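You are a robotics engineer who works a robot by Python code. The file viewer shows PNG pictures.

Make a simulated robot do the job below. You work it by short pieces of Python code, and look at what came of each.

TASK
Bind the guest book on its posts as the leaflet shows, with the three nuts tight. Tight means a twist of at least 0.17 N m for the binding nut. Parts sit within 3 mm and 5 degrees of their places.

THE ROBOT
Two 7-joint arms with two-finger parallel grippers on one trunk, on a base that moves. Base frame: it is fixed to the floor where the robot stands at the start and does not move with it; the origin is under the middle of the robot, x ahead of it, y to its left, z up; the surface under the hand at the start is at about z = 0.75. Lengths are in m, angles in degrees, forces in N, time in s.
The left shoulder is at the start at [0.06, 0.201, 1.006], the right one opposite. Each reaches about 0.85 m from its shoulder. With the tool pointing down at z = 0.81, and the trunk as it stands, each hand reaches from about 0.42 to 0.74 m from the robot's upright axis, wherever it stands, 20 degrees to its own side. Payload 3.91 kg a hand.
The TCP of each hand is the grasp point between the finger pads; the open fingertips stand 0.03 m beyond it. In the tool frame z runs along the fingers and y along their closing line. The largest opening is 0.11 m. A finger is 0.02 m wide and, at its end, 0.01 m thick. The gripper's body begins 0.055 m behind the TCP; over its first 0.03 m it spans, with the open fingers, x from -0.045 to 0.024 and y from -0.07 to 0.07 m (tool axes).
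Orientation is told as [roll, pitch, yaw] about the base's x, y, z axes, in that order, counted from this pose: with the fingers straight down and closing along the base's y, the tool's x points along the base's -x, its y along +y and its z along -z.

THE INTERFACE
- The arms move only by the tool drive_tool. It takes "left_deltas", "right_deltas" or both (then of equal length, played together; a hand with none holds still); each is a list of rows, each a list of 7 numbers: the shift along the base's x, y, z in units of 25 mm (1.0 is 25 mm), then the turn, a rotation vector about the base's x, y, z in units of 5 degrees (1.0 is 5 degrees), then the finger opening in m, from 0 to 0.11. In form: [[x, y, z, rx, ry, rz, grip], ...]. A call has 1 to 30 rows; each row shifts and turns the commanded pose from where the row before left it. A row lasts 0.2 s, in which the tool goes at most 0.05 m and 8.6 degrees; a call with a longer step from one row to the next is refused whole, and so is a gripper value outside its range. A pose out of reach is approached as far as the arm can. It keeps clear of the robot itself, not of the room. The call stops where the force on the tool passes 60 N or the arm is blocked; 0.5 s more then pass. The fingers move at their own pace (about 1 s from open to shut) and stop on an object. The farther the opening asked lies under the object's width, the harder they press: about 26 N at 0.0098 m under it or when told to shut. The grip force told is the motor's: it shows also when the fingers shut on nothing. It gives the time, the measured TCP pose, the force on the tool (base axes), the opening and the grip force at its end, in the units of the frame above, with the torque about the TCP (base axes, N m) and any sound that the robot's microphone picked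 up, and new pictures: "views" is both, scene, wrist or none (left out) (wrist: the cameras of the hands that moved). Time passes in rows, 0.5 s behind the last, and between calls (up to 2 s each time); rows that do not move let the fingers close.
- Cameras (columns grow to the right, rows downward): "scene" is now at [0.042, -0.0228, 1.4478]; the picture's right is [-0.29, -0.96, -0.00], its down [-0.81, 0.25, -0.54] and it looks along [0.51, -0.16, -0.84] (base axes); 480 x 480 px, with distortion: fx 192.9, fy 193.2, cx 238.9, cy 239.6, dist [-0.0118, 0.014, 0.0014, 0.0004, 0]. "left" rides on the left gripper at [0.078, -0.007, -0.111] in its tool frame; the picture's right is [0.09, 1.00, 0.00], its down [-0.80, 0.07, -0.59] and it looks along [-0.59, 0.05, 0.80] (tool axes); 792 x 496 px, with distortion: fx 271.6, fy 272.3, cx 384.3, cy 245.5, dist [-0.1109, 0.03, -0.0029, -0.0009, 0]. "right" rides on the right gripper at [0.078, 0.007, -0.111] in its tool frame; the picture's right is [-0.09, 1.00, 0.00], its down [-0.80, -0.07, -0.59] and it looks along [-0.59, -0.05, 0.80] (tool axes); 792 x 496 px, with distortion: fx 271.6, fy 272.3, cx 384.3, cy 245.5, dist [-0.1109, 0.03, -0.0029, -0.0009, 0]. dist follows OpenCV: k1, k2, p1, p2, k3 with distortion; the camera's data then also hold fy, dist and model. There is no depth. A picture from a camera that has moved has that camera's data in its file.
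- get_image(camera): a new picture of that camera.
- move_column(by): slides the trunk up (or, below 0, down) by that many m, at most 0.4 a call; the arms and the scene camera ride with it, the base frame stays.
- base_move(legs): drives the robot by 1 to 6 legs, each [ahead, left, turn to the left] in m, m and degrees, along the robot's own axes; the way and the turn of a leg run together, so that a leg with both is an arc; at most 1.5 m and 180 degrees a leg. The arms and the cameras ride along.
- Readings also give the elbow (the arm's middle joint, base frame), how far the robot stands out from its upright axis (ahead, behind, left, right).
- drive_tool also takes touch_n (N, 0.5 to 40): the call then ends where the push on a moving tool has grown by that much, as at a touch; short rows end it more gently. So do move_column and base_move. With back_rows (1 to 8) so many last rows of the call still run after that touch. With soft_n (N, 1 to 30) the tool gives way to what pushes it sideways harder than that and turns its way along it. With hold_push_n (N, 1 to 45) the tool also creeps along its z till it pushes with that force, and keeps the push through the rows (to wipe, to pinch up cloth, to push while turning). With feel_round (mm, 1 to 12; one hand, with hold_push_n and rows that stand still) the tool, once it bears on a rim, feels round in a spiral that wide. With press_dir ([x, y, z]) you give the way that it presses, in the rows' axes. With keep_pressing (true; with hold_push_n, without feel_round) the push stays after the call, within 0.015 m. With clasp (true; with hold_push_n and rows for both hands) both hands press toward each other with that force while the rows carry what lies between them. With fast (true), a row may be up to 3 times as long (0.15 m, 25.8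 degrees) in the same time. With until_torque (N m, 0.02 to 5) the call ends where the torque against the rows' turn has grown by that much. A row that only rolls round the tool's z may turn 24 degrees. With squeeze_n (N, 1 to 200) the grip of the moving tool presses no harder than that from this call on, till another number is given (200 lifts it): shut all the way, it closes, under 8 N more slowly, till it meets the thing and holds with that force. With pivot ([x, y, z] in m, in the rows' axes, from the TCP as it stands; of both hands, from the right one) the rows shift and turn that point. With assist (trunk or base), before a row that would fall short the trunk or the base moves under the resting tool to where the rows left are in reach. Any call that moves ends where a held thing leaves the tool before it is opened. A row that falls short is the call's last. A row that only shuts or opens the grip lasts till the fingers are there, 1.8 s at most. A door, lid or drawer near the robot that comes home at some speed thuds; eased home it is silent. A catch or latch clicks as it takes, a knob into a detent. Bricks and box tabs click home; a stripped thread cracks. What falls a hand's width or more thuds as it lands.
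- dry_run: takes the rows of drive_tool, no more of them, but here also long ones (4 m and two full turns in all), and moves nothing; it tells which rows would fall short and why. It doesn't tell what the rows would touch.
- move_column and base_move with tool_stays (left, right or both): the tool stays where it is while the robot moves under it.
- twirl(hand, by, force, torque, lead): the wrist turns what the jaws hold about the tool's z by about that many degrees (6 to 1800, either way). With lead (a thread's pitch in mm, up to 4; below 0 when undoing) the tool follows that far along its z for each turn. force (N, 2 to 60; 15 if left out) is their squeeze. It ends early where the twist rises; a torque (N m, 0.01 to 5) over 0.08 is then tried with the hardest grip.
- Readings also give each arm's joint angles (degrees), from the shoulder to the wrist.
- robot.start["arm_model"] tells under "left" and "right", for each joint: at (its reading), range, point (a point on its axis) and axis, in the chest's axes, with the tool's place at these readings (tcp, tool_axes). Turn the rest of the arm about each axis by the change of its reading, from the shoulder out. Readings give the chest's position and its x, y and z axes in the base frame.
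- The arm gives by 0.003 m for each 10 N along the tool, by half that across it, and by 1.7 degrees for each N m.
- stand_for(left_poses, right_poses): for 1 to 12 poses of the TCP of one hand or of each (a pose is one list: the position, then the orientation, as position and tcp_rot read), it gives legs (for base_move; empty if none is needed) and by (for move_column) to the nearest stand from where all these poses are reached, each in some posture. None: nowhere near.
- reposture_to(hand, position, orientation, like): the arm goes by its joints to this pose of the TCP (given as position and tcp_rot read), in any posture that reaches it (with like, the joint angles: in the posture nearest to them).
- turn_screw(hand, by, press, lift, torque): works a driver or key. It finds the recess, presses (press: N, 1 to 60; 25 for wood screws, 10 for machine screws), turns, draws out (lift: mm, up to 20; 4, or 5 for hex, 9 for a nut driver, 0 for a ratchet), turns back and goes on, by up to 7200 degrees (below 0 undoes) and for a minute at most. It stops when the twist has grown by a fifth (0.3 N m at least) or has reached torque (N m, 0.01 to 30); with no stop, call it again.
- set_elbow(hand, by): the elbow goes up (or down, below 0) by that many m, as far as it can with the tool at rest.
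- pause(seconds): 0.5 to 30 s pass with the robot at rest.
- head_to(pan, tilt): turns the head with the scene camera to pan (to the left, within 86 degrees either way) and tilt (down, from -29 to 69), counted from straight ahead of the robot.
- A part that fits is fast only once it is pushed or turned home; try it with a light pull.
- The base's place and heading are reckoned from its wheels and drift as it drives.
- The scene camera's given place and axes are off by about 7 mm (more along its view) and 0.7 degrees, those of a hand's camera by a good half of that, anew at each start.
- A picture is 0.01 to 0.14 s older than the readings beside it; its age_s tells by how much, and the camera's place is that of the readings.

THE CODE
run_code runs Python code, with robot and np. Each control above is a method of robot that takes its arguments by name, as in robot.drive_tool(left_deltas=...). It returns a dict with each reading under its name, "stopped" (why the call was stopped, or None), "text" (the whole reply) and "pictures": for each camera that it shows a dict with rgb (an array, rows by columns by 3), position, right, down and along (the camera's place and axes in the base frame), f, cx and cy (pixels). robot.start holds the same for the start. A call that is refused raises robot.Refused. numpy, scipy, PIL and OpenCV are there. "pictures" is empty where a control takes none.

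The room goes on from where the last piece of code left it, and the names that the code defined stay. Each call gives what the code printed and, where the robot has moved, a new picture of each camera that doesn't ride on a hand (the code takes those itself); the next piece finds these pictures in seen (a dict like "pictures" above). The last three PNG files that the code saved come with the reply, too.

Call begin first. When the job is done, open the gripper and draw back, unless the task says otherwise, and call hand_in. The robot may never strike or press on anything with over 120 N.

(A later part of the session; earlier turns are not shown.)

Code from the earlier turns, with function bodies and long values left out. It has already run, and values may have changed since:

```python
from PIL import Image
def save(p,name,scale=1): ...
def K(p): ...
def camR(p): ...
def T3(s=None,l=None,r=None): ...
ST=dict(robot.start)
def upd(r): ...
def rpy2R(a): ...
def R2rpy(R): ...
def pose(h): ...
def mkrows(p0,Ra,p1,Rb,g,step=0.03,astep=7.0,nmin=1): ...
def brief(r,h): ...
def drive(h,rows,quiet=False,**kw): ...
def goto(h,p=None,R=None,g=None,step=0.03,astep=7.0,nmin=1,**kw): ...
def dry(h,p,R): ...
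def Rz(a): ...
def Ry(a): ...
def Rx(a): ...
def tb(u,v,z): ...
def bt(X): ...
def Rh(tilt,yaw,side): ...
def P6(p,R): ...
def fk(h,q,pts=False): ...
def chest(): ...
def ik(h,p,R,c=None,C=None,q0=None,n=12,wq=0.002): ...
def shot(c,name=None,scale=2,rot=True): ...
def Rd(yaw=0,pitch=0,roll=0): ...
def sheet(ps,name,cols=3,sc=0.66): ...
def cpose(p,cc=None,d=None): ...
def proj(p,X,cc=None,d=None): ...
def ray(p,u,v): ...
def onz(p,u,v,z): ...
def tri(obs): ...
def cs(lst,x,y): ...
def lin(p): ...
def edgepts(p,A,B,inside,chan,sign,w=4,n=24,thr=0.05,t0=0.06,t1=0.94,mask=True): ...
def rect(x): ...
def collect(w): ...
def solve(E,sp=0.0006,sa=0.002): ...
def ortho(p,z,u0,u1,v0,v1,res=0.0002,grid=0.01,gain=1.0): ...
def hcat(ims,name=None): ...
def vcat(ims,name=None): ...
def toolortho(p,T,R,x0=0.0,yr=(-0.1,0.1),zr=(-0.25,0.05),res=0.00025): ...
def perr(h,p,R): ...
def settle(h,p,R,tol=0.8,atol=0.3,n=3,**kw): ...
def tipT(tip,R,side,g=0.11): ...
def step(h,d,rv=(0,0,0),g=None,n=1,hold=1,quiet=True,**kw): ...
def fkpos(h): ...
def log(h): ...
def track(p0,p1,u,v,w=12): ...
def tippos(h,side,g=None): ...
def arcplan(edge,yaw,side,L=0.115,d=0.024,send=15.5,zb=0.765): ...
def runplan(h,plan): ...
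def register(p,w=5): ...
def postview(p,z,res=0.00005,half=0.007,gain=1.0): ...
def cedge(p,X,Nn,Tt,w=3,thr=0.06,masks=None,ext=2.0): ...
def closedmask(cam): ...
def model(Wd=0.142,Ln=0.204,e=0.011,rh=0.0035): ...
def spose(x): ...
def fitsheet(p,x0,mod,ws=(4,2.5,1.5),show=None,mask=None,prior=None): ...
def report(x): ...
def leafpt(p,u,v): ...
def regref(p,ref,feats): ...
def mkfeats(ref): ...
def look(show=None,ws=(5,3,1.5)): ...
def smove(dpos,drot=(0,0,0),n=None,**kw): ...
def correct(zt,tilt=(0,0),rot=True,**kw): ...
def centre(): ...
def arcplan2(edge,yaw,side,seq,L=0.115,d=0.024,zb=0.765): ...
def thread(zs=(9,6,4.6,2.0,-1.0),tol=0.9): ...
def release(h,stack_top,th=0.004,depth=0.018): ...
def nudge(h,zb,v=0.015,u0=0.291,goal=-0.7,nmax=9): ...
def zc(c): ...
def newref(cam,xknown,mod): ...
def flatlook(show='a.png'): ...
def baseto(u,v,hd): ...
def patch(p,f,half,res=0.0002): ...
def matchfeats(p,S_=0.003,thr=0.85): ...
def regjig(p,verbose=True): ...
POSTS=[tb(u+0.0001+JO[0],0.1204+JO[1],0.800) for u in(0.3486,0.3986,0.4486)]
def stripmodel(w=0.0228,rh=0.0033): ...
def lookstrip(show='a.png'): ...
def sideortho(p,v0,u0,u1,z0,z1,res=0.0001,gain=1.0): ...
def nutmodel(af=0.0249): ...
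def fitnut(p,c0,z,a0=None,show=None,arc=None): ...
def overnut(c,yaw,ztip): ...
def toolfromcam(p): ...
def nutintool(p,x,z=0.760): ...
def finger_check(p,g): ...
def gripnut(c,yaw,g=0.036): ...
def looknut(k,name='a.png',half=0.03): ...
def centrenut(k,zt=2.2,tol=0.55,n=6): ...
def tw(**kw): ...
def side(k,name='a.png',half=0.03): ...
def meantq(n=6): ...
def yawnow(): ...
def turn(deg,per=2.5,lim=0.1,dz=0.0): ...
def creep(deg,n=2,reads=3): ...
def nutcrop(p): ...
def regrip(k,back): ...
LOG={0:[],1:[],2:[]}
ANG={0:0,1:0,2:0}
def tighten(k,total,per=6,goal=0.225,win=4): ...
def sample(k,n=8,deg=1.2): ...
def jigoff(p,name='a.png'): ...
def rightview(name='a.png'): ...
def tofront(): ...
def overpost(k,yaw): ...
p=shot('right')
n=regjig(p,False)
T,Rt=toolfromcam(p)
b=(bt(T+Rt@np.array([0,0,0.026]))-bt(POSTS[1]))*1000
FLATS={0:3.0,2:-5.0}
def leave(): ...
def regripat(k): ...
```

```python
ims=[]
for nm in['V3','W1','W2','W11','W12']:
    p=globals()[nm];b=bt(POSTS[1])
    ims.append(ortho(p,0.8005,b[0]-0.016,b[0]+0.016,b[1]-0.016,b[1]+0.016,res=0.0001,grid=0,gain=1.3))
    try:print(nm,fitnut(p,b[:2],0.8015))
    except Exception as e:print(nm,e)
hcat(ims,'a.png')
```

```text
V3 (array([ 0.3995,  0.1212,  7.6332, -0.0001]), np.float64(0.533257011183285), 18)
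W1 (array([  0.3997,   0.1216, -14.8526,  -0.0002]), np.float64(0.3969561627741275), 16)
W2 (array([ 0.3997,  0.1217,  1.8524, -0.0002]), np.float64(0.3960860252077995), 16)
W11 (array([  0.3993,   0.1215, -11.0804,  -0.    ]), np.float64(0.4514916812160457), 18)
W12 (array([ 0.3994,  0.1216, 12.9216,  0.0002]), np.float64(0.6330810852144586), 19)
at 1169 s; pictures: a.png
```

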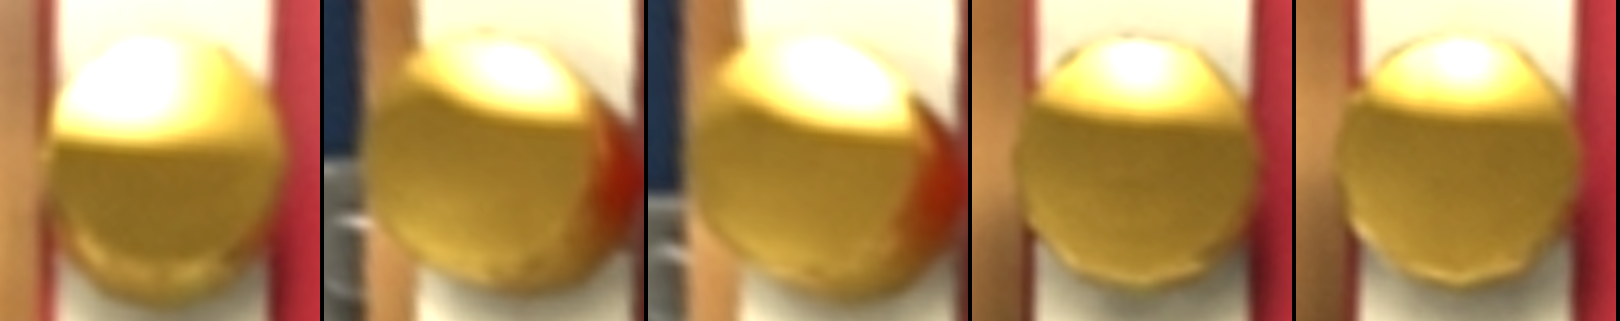

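```python
DATA=[]
def turnlog(k,total,per=3,goal=0.26,win=5):
    ts=[]
    for i in range(int(total/per)):
        y0=yawnow();r=drive('right',[[0,0,0,0,0,-per/2/5,0.0]]*2,quiet=True);ANG[k]+=(y0-yawnow()+180)%360-180
        t=r['right_torque'][2];ts.append((round(float(ANG[k])),t,r['right_finger_gap']));DATA.append((k,ANG[0],ANG[1],ANG[2],t,r['right_finger_gap']))
        snd=[l for l in r['text'].split('\n') if not l.startswith(('clock','left_','right','trunk travel','robot x','stands out','chest','head pan'))]
        if snd:print(snd);break
        if r['stopped'] or np.linalg.norm(r['right_ft_force'])>12 or r['right_finger_gap']>0.0232:print('halt',r['right_ft_force'],r['right_finger_gap']);break
        if len(ts)>=win and np.mean([a[1] for a in ts[-win:]])>=goal:print('goal');break
    print([(a,t) for a,t,g in ts],'gap',ts[-1][2],'F',ST['right_ft_force'],'yaw %.1f'%yawnow())
    if len(ts)>3:
        A=np.array(ts);c=np.polyfit(A[:,0]-A[-1,0],A[:,1],1);print('slope %.4f end %.3f mean %.3f'%(c[0],c[1],A[:,1].mean()))
    FLATS[k]=yawnow()+2.0
print(ANG)
turnlog(0,54,goal=0.255)
```

```text
{0: np.float64(365.8999999999999), 1: np.float64(100.1), 2: np.float64(366.19999999999993)}
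goal
[(369, 0.16), (372, 0.19), (375, 0.2), (378, 0.19), (381, 0.23), (384, 0.24), (387, 0.26), (390, 0.21), (393, 0.26), (396, 0.22), (399, 0.26), (402, 0.25), (405, 0.28), (408, 0.3)] gap 0.0226 F [0.8, -1.6, 0.4] yaw -2.8
slope 0.0027 end 0.285 mean 0.232
at 1177 s; pictures: scene
```

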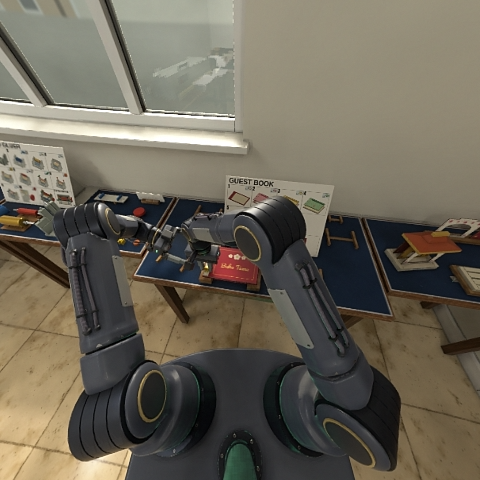

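```python
leave()
regripat(2)
turnlog(2,72,goal=0.25)
```

```text
9 [ 0.2 -0.5] 0.8443
8 [-0.2  0.5] 0.8403
6 [-0.4 -0.2] 0.8257
grip 2 yaw 39.8 0.0225 [0.03, 0.02, 0.01] [0.3, 0.4, 0.1]
goal
[(369, 0.19), (372, 0.19), (375, 0.2), (378, 0.22), (381, 0.21), (384, 0.25), (387, 0.23), (390, 0.24), (393, 0.22), (396, 0.22), (399, 0.22), (402, 0.24), (405, 0.27), (408, 0.23), (411, 0.27), (414, 0.27)] gap 0.023 F [-2.6, -4.6, 0.3] yaw -7.8
slope 0.0015 end 0.263 mean 0.229
at 1196 s; pictures: scene
```

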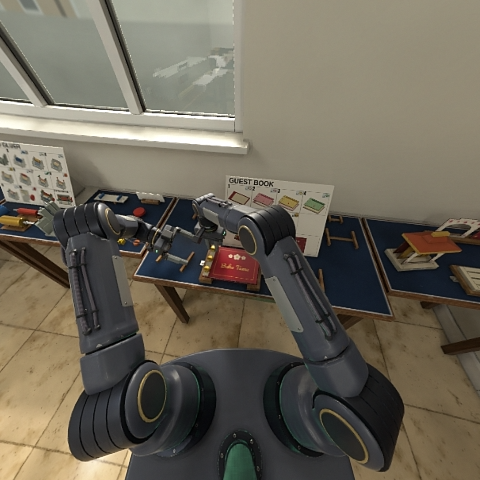

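```python
FLATS[2]=yawnow()+5
leave()
regripat(1)
turnlog(1,44,per=2,goal=0.245)
```

```text
14 [2.  0.2] 0.8454
15 [-0.5  0.4] 0.8408
14 [ 0.8 -0.5] 0.8249
grip 1 yaw 28.3 0.0224 [0.01, -0.02, 0.04] [0.3, -2.1, -0.2]
goal
[(102, 0.19), (104, 0.17), (106, 0.19), (108, 0.18), (110, 0.21), (112, 0.22), (114, 0.19), (116, 0.21), (118, 0.21), (119, 0.19), (122, 0.24), (124, 0.2), (125, 0.22), (128, 0.23), (129, 0.24), (132, 0.36)] gap 0.0227 F [-3.1, -4.2, 0.7] yaw -3.1
slope 0.0033 end 0.265 mean 0.216
at 1215 s; pictures: scene
```

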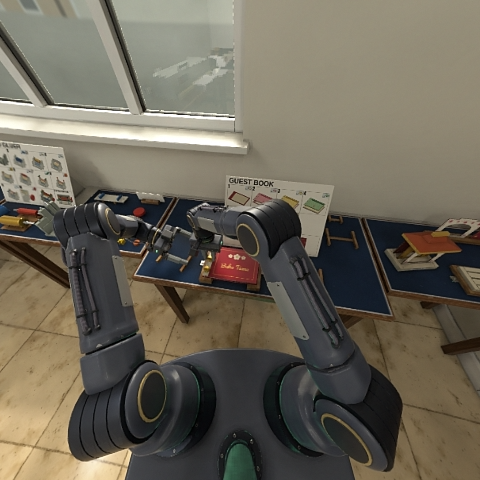

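```python
turnlog(1,6,per=1,goal=0.3)
```

```text
goal
[(132, 0.32), (134, 0.31), (134, 0.33), (135, 0.31), (136, 0.26)] gap 0.023 F [-2.2, -3.1, -0.5] yaw -8.0
slope -0.0132 end 0.282 mean 0.306
at 1218 s; pictures: scene
```

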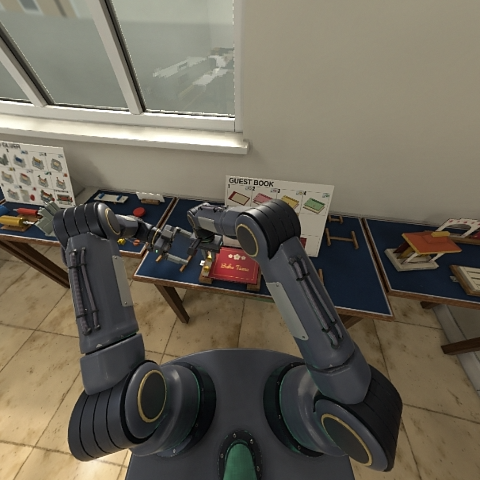

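```python
FLATS[1]=yawnow()+5
leave()
regripat(0)
turnlog(0,9,per=1.1,goal=0.29)
leave()
regripat(2)
turnlog(2,9,per=1.1,goal=0.29)
```

```text
15 [ 2.4 -1.6] 0.848
15 [-0.6  0.2] 0.8394
15 [-0.  -1.2] 0.8257
grip 0 yaw 43.7 0.0224 [-0.03, -0.01, 0.08] [0.4, -3.4, -0.4]
[(409, 0.25), (409, 0.29), (411, 0.26), (412, 0.29), (413, 0.25), (414, 0.22), (415, 0.26), (416, 0.26)] gap 0.0224 F [-2.2, -5.6, 0.4] yaw 35.7
slope -0.0031 end 0.249 mean 0.260
7 [ 1.6 -1.2] 0.8465
7 [ 0.4 -0. ] 0.8399
5 [1.1 1. ] 0.8246
grip 2 yaw 41.3 0.0226 [-0.04, -0.03, -0.01] [0.8, -1.1, 0.8]
[(415, 0.14), (415, 0.17), (416, 0.21), (417, 0.25), (418, 0.26), (420, 0.27), (421, 0.27), (422, 0.31)] gap 0.0224 F [-0.4, -0.8, 3.1] yaw 33.4
slope 0.0190 end 0.311 mean 0.235
at 1246 s; pictures: scene
```

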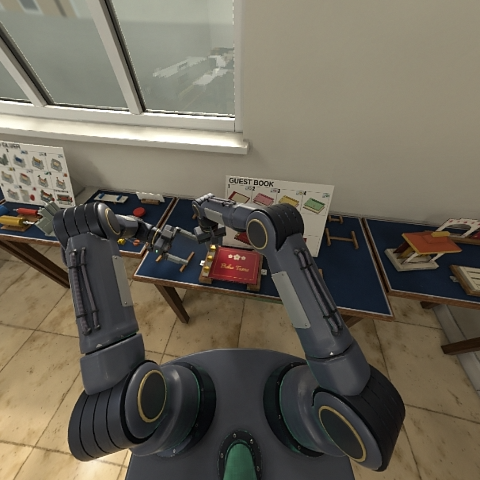

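```python
FLATS[2]=yawnow()+1
leave()
goto('right',tb(0.43,0.09,0.88),Rd(20),g=0.036,quiet=True)
goto('right',tb(0.405,0.025,0.89),Rd(0),g=0.0,quiet=True)
step('right',(0,0,0),g=0.0,hold=3)
W20=shot('right');regjig(W20)
ortho(W20,0.7884,0.29,0.51,-0.11,0.17,res=0.0002).save('b.png')
goto('right',tb(0.40,-0.05,0.89),Rd(90,0),g=0.11,quiet=True)
W21,L21=rightview()
```

```text
regjig [0, 1, 2, 3, 4, 5, 6, 7, 8, 9, 13, 14, 15, 16, 17] res 0.08 [-2.3  2.4  0.8 -0.6  2.7  0.3]
[ 0.3947 -0.1855  0.8364] [0.3966 0.3452 0.8216]
at 1259 s; pictures: scene, b.png, a.png
```

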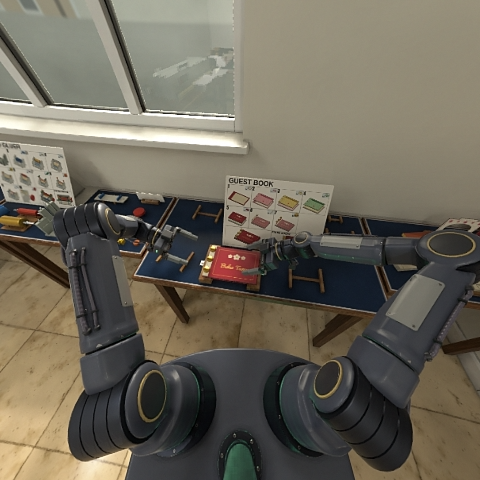

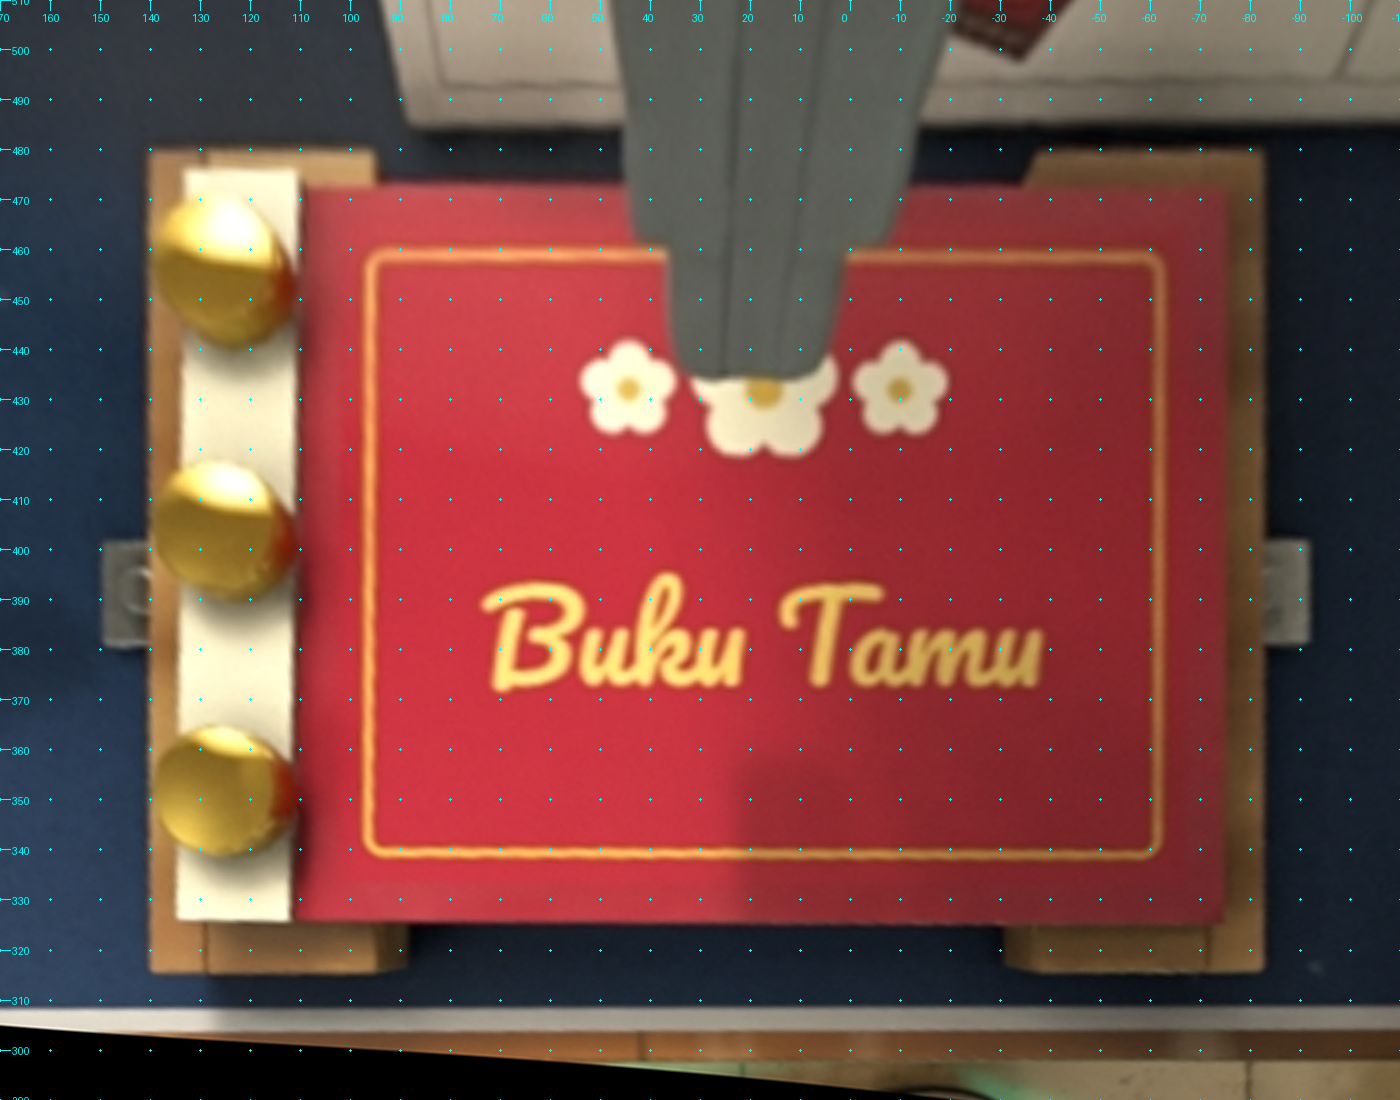

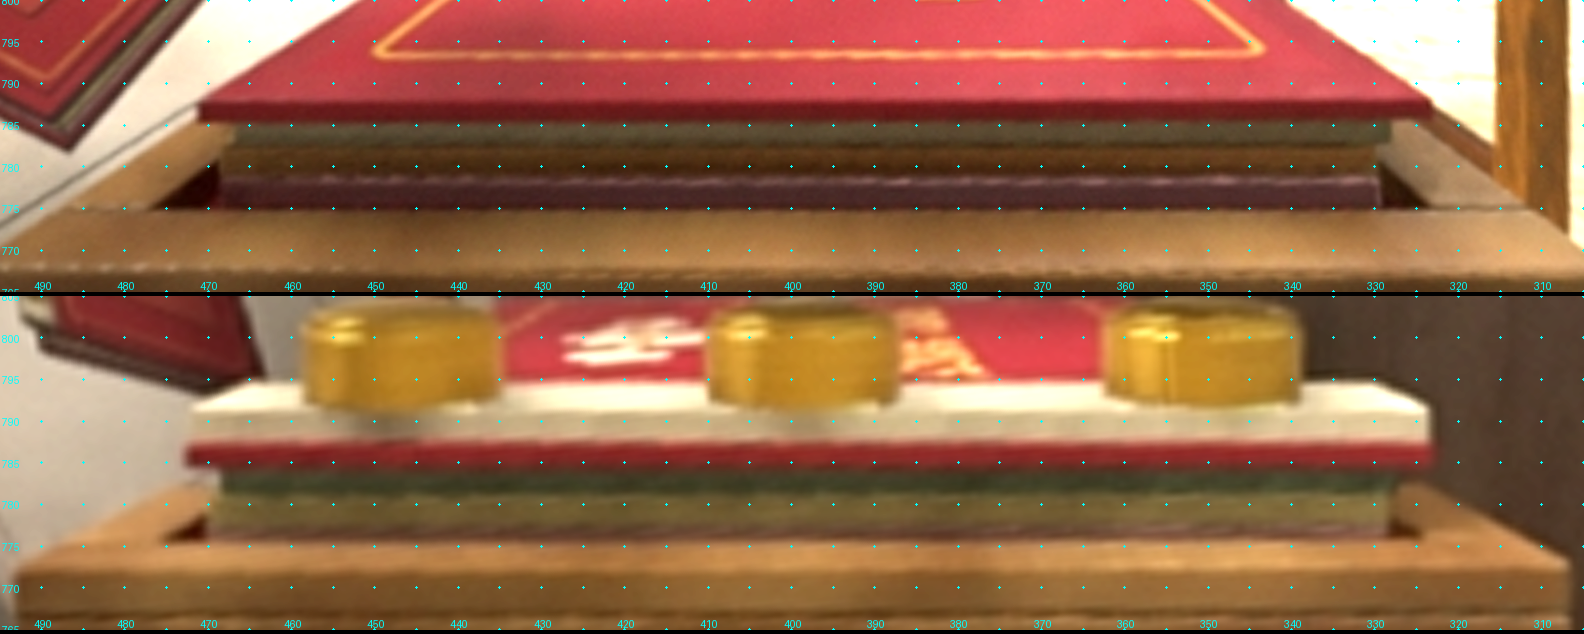

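```python
goto('right',tb(0.39,-0.05,0.87),Rd(90,-55),g=0.11,quiet=True)
goto('right',tb(0.33,0.0,0.87),Rd(90,0),g=0.0,quiet=True)
goto('right',tb(0.304,0.005,0.845),Rd(90,0),g=0.0,step=0.015,quiet=True)
goto('right',tb(0.304,0.005,0.8125),Rd(90,0),g=0.0,step=0.006,touch_n=3,quiet=True)
W=shot('right','b.png',scale=1.5);jigoff(W,'c.png')
```

```text
12 jig front silhouette u in cover frame 313.05 tool in cover frame [308.7   4.4 812.9] read [305.7   6.8 813.3] F [ 0.3 -0.5 -0.4]
at 1265 s; pictures: scene, b.png, c.png
```

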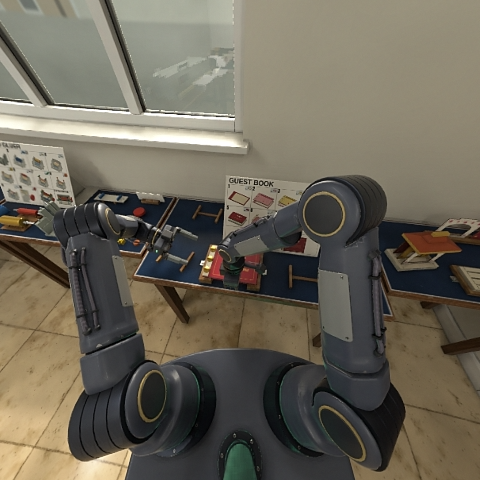

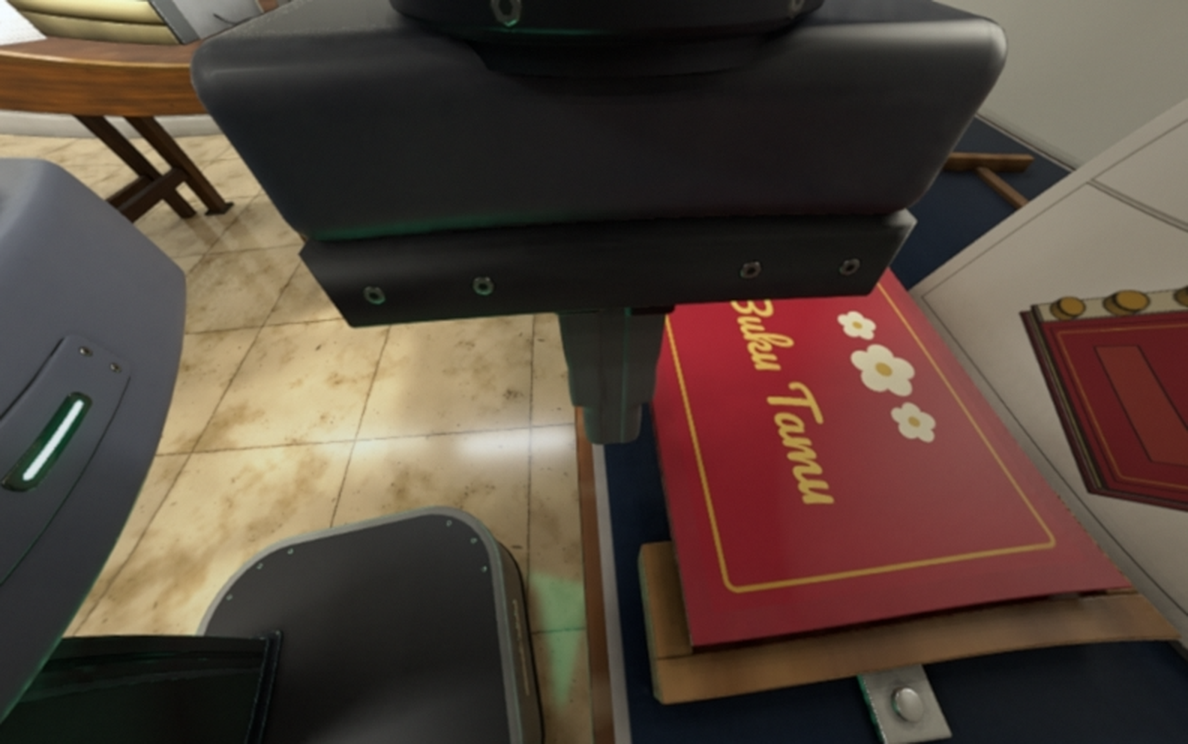

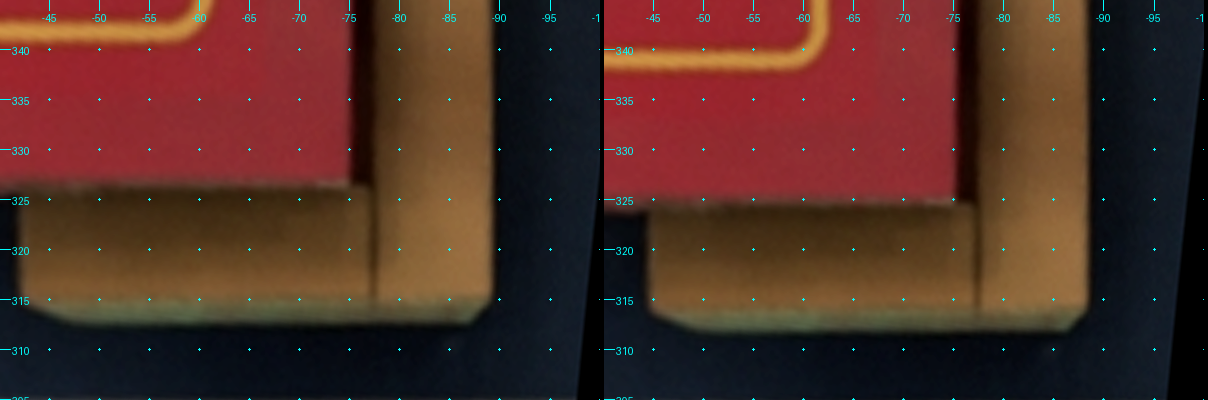

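```python
step('right',(7,0,0),n=8,hold=1,touch_n=2.5)
W=shot('right');e=jigoff(W,'c.png')
for i in range(7):
    step('right',(1.0,0,0),n=3,hold=2,touch_n=6)
    W=shot('right');e=jigoff(W,'c.png')
    if e<312.5 or np.linalg.norm(ST['right_ft_force'])>8:break
```

```text
12 jig front silhouette u in cover frame 314.26 tool in cover frame [314.9   3.9 812.3] read [312.    6.9 812.1] F [ 0.3  0.7 -0.4]
12 jig front silhouette u in cover frame 314.36 tool in cover frame [315.7   3.7 812.9] read [313.6   6.1 812.9] F [ 0.3 -0.4 -0.3]
11 jig front silhouette u in cover frame 314.12 tool in cover frame [316.5   3.7 812.2] read [312.9   4.5 812. ] F [ 0.   0.  -0.6]
11 jig front silhouette u in cover frame 313.73 tool in cover frame [316.5   3.6 812.3] read [313.3   4.3 812. ] F [-2.1 -1.1 -0.9]
11 jig front silhouette u in cover frame 313.08 tool in cover frame [316.5   3.7 812. ] read [314.7   4.  812.8] F [-2.9 -0.2 -0.9]
11 jig front silhouette u in cover frame 312.09 tool in cover frame [316.8   3.5 812.5] read [316.4   6.  812.2] F [-3.6 -0.1 -0.9]
at 1273 s; pictures: scene, c.png
```

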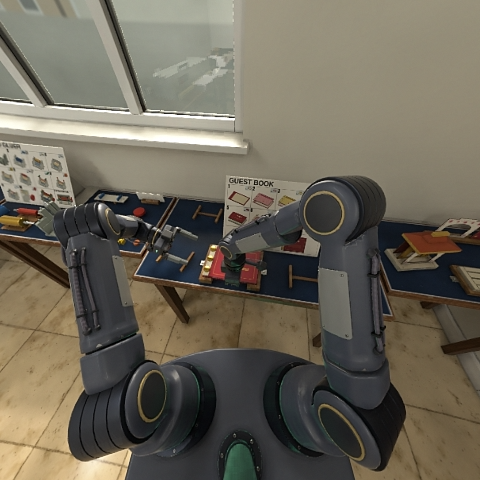

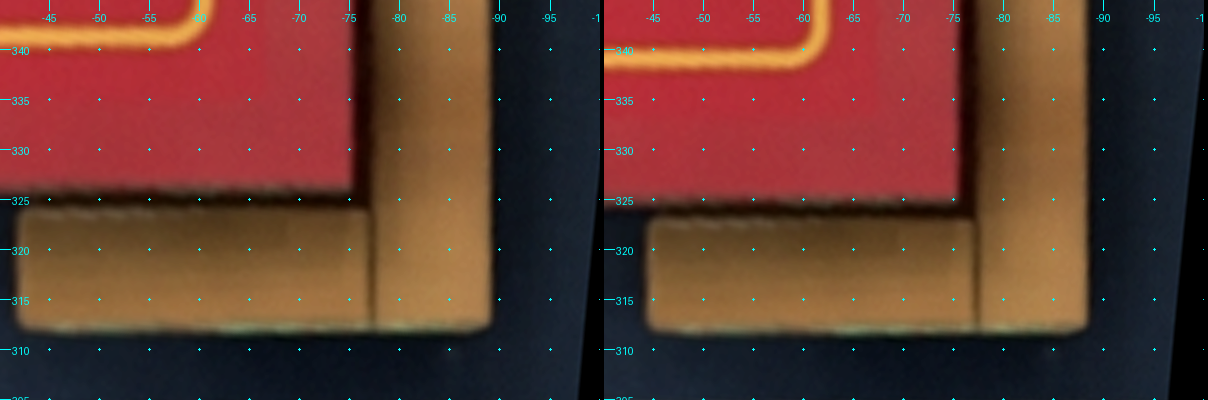

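```python
step('right',(-8,0,0),n=3)
goto('right',tb(0.305,0.0,0.87),Rd(90,0),g=0.0,quiet=True)
W22,L22=rightview()
```

```text
[ 0.3954 -0.185   0.8358] [0.3967 0.3451 0.8216]
at 1280 s; pictures: scene, a.png
```

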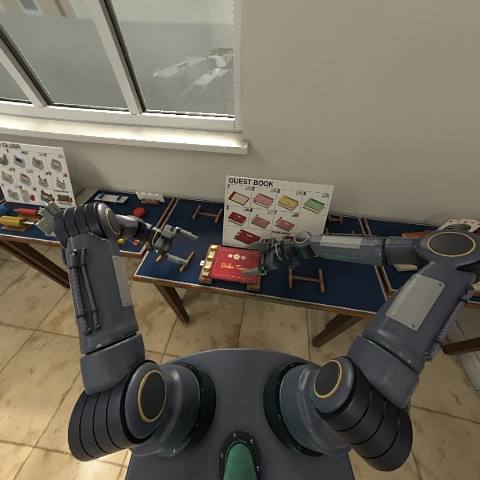

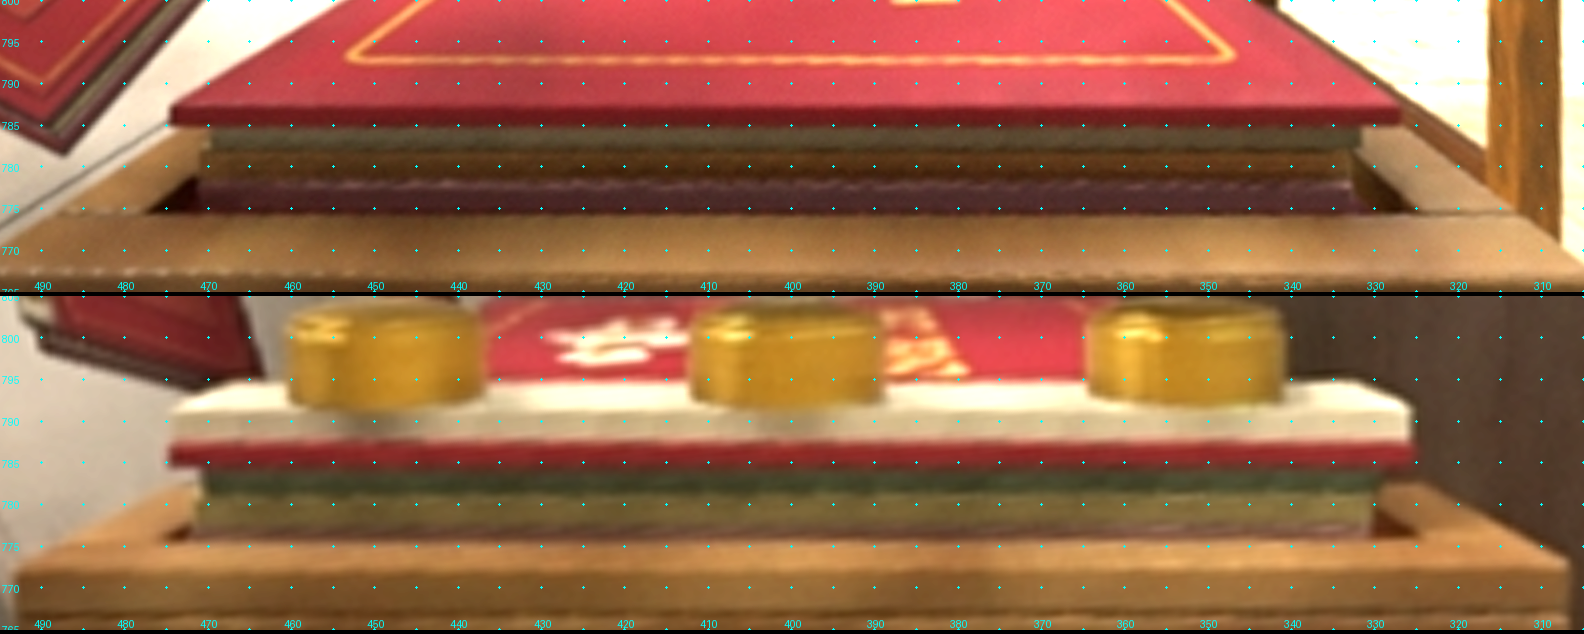

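```python
goto('right',tb(0.39,-0.08,0.92),Rd(90,-55),g=0.11,quiet=True)
goto('left',tb(0.39,0.25,0.93),Rd(-90,-66),g=0.11,quiet=True)
goto('right',tb(0.36,-0.10,0.95),Rd(45,-10),g=0.11,quiet=True)
goto('right',tb(0.36,-0.08,0.97),Rd(0,-15),g=0.11,quiet=True)
p=shot('right','a.png',scale=2)
goto('right',tb(0.34,-0.30,0.98),Rd(0,0),g=0.11)
goto('left',tb(0.33,0.28,0.98),Rd(-30,-20),g=0.11)
s=shot('scene');Image.fromarray(s['rgb']).crop((120,150,400,330)).resize((1400,900),Image.LANCZOS).save('b.png')
```

```text
right t 1288.6 p [0.2305, -0.3907, 0.9781] rot [0.1, 0.2, -18.4] F [0.5, -0.3, 0.0] T [-0.01, 0.0, 0.02] gap 0.1101 gf 0.0 stopped: None
   >> right joints allow a turn about the tool's z of: [160.0, -190.0]
left t 1291.3 p [0.4008, 0.1631, 0.9795] rot [0.3, -20.3, -47.7] F [0.1, -0.1, 0.3] T [-0.04, 0.02, -0.03] gap 0.11 gf 0.0 stopped: None
   >> left joints allow a turn about the tool's z of: [120.0, -280.0]
at 1291 s; pictures: scene, a.png, b.png
```

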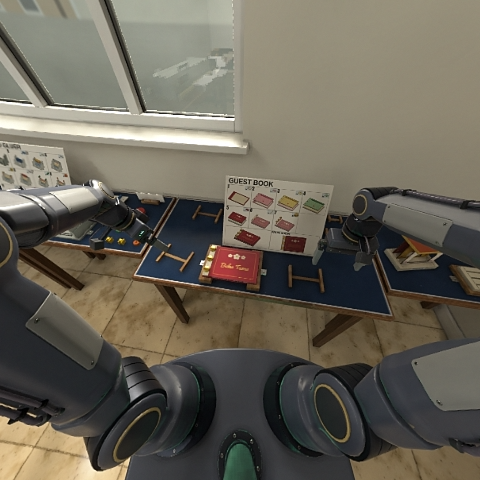

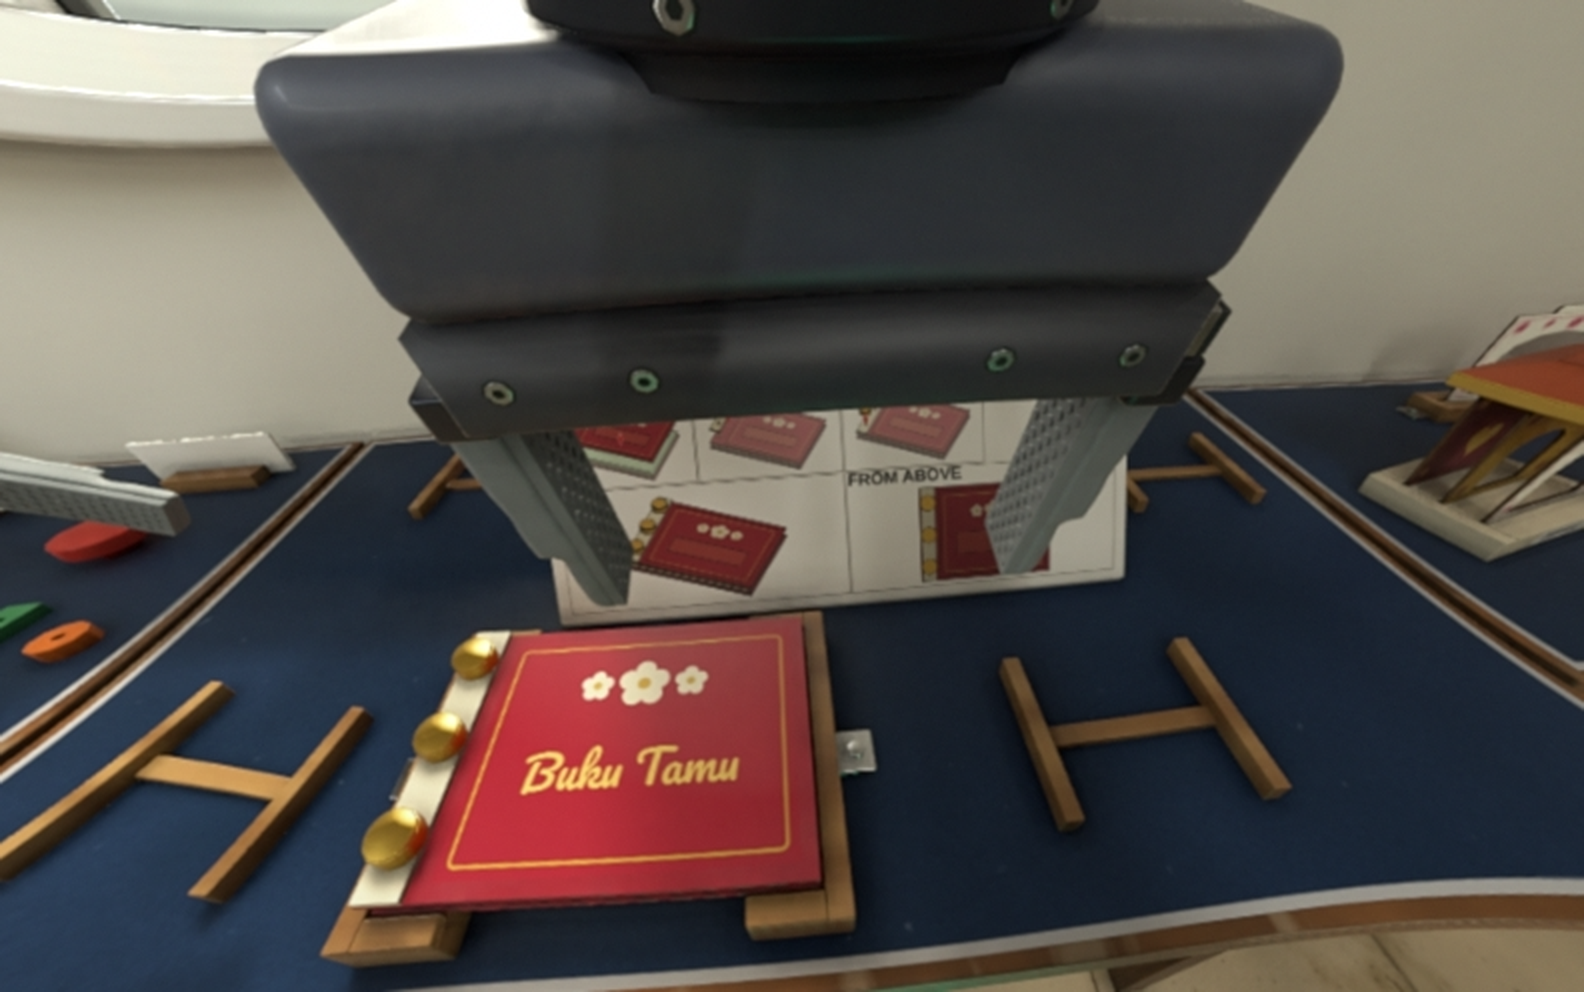

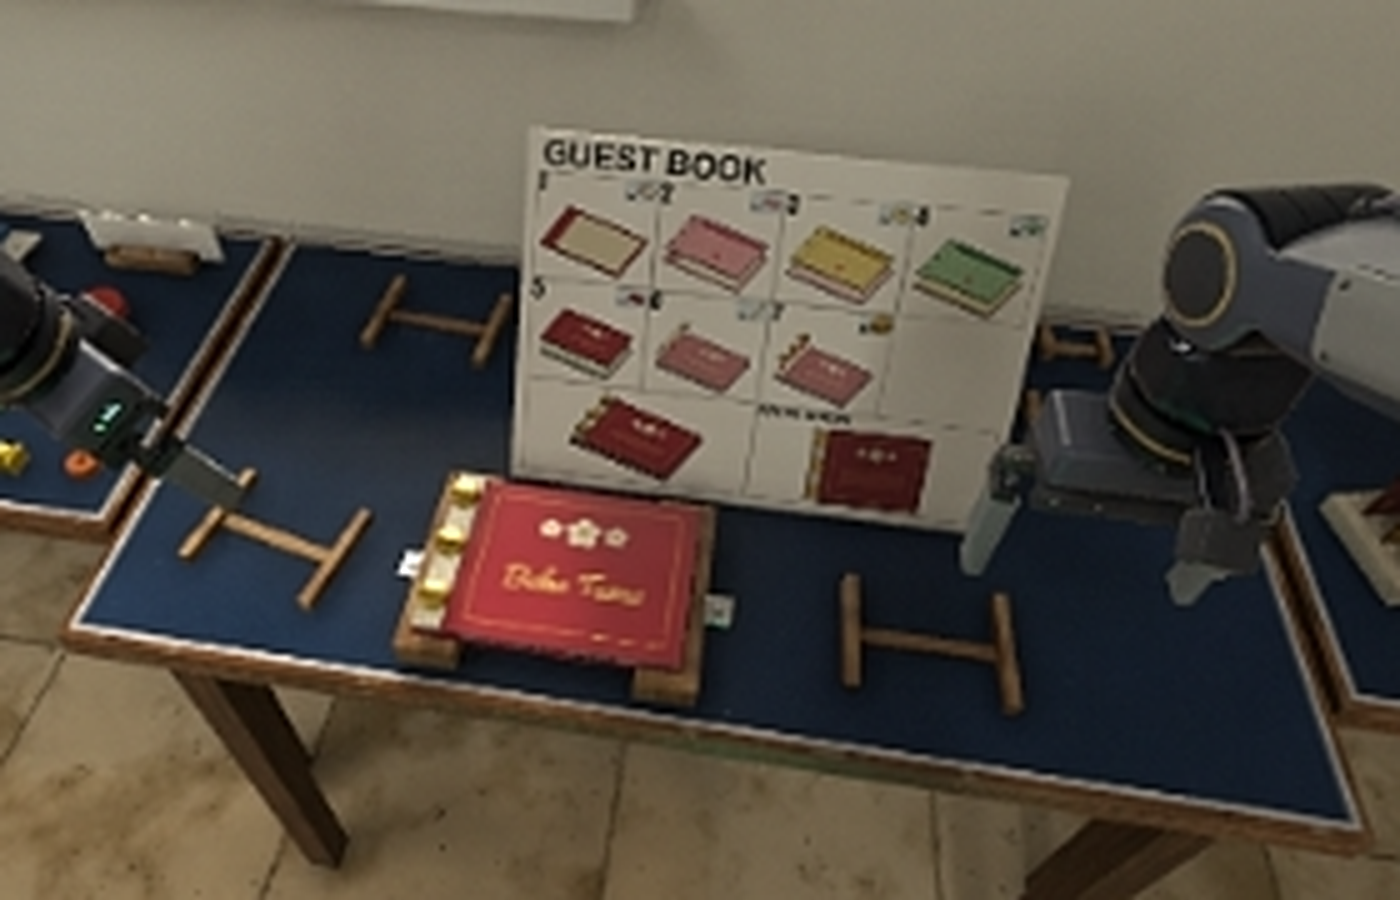

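Request:
hand_in()

```text
Handed in.
```

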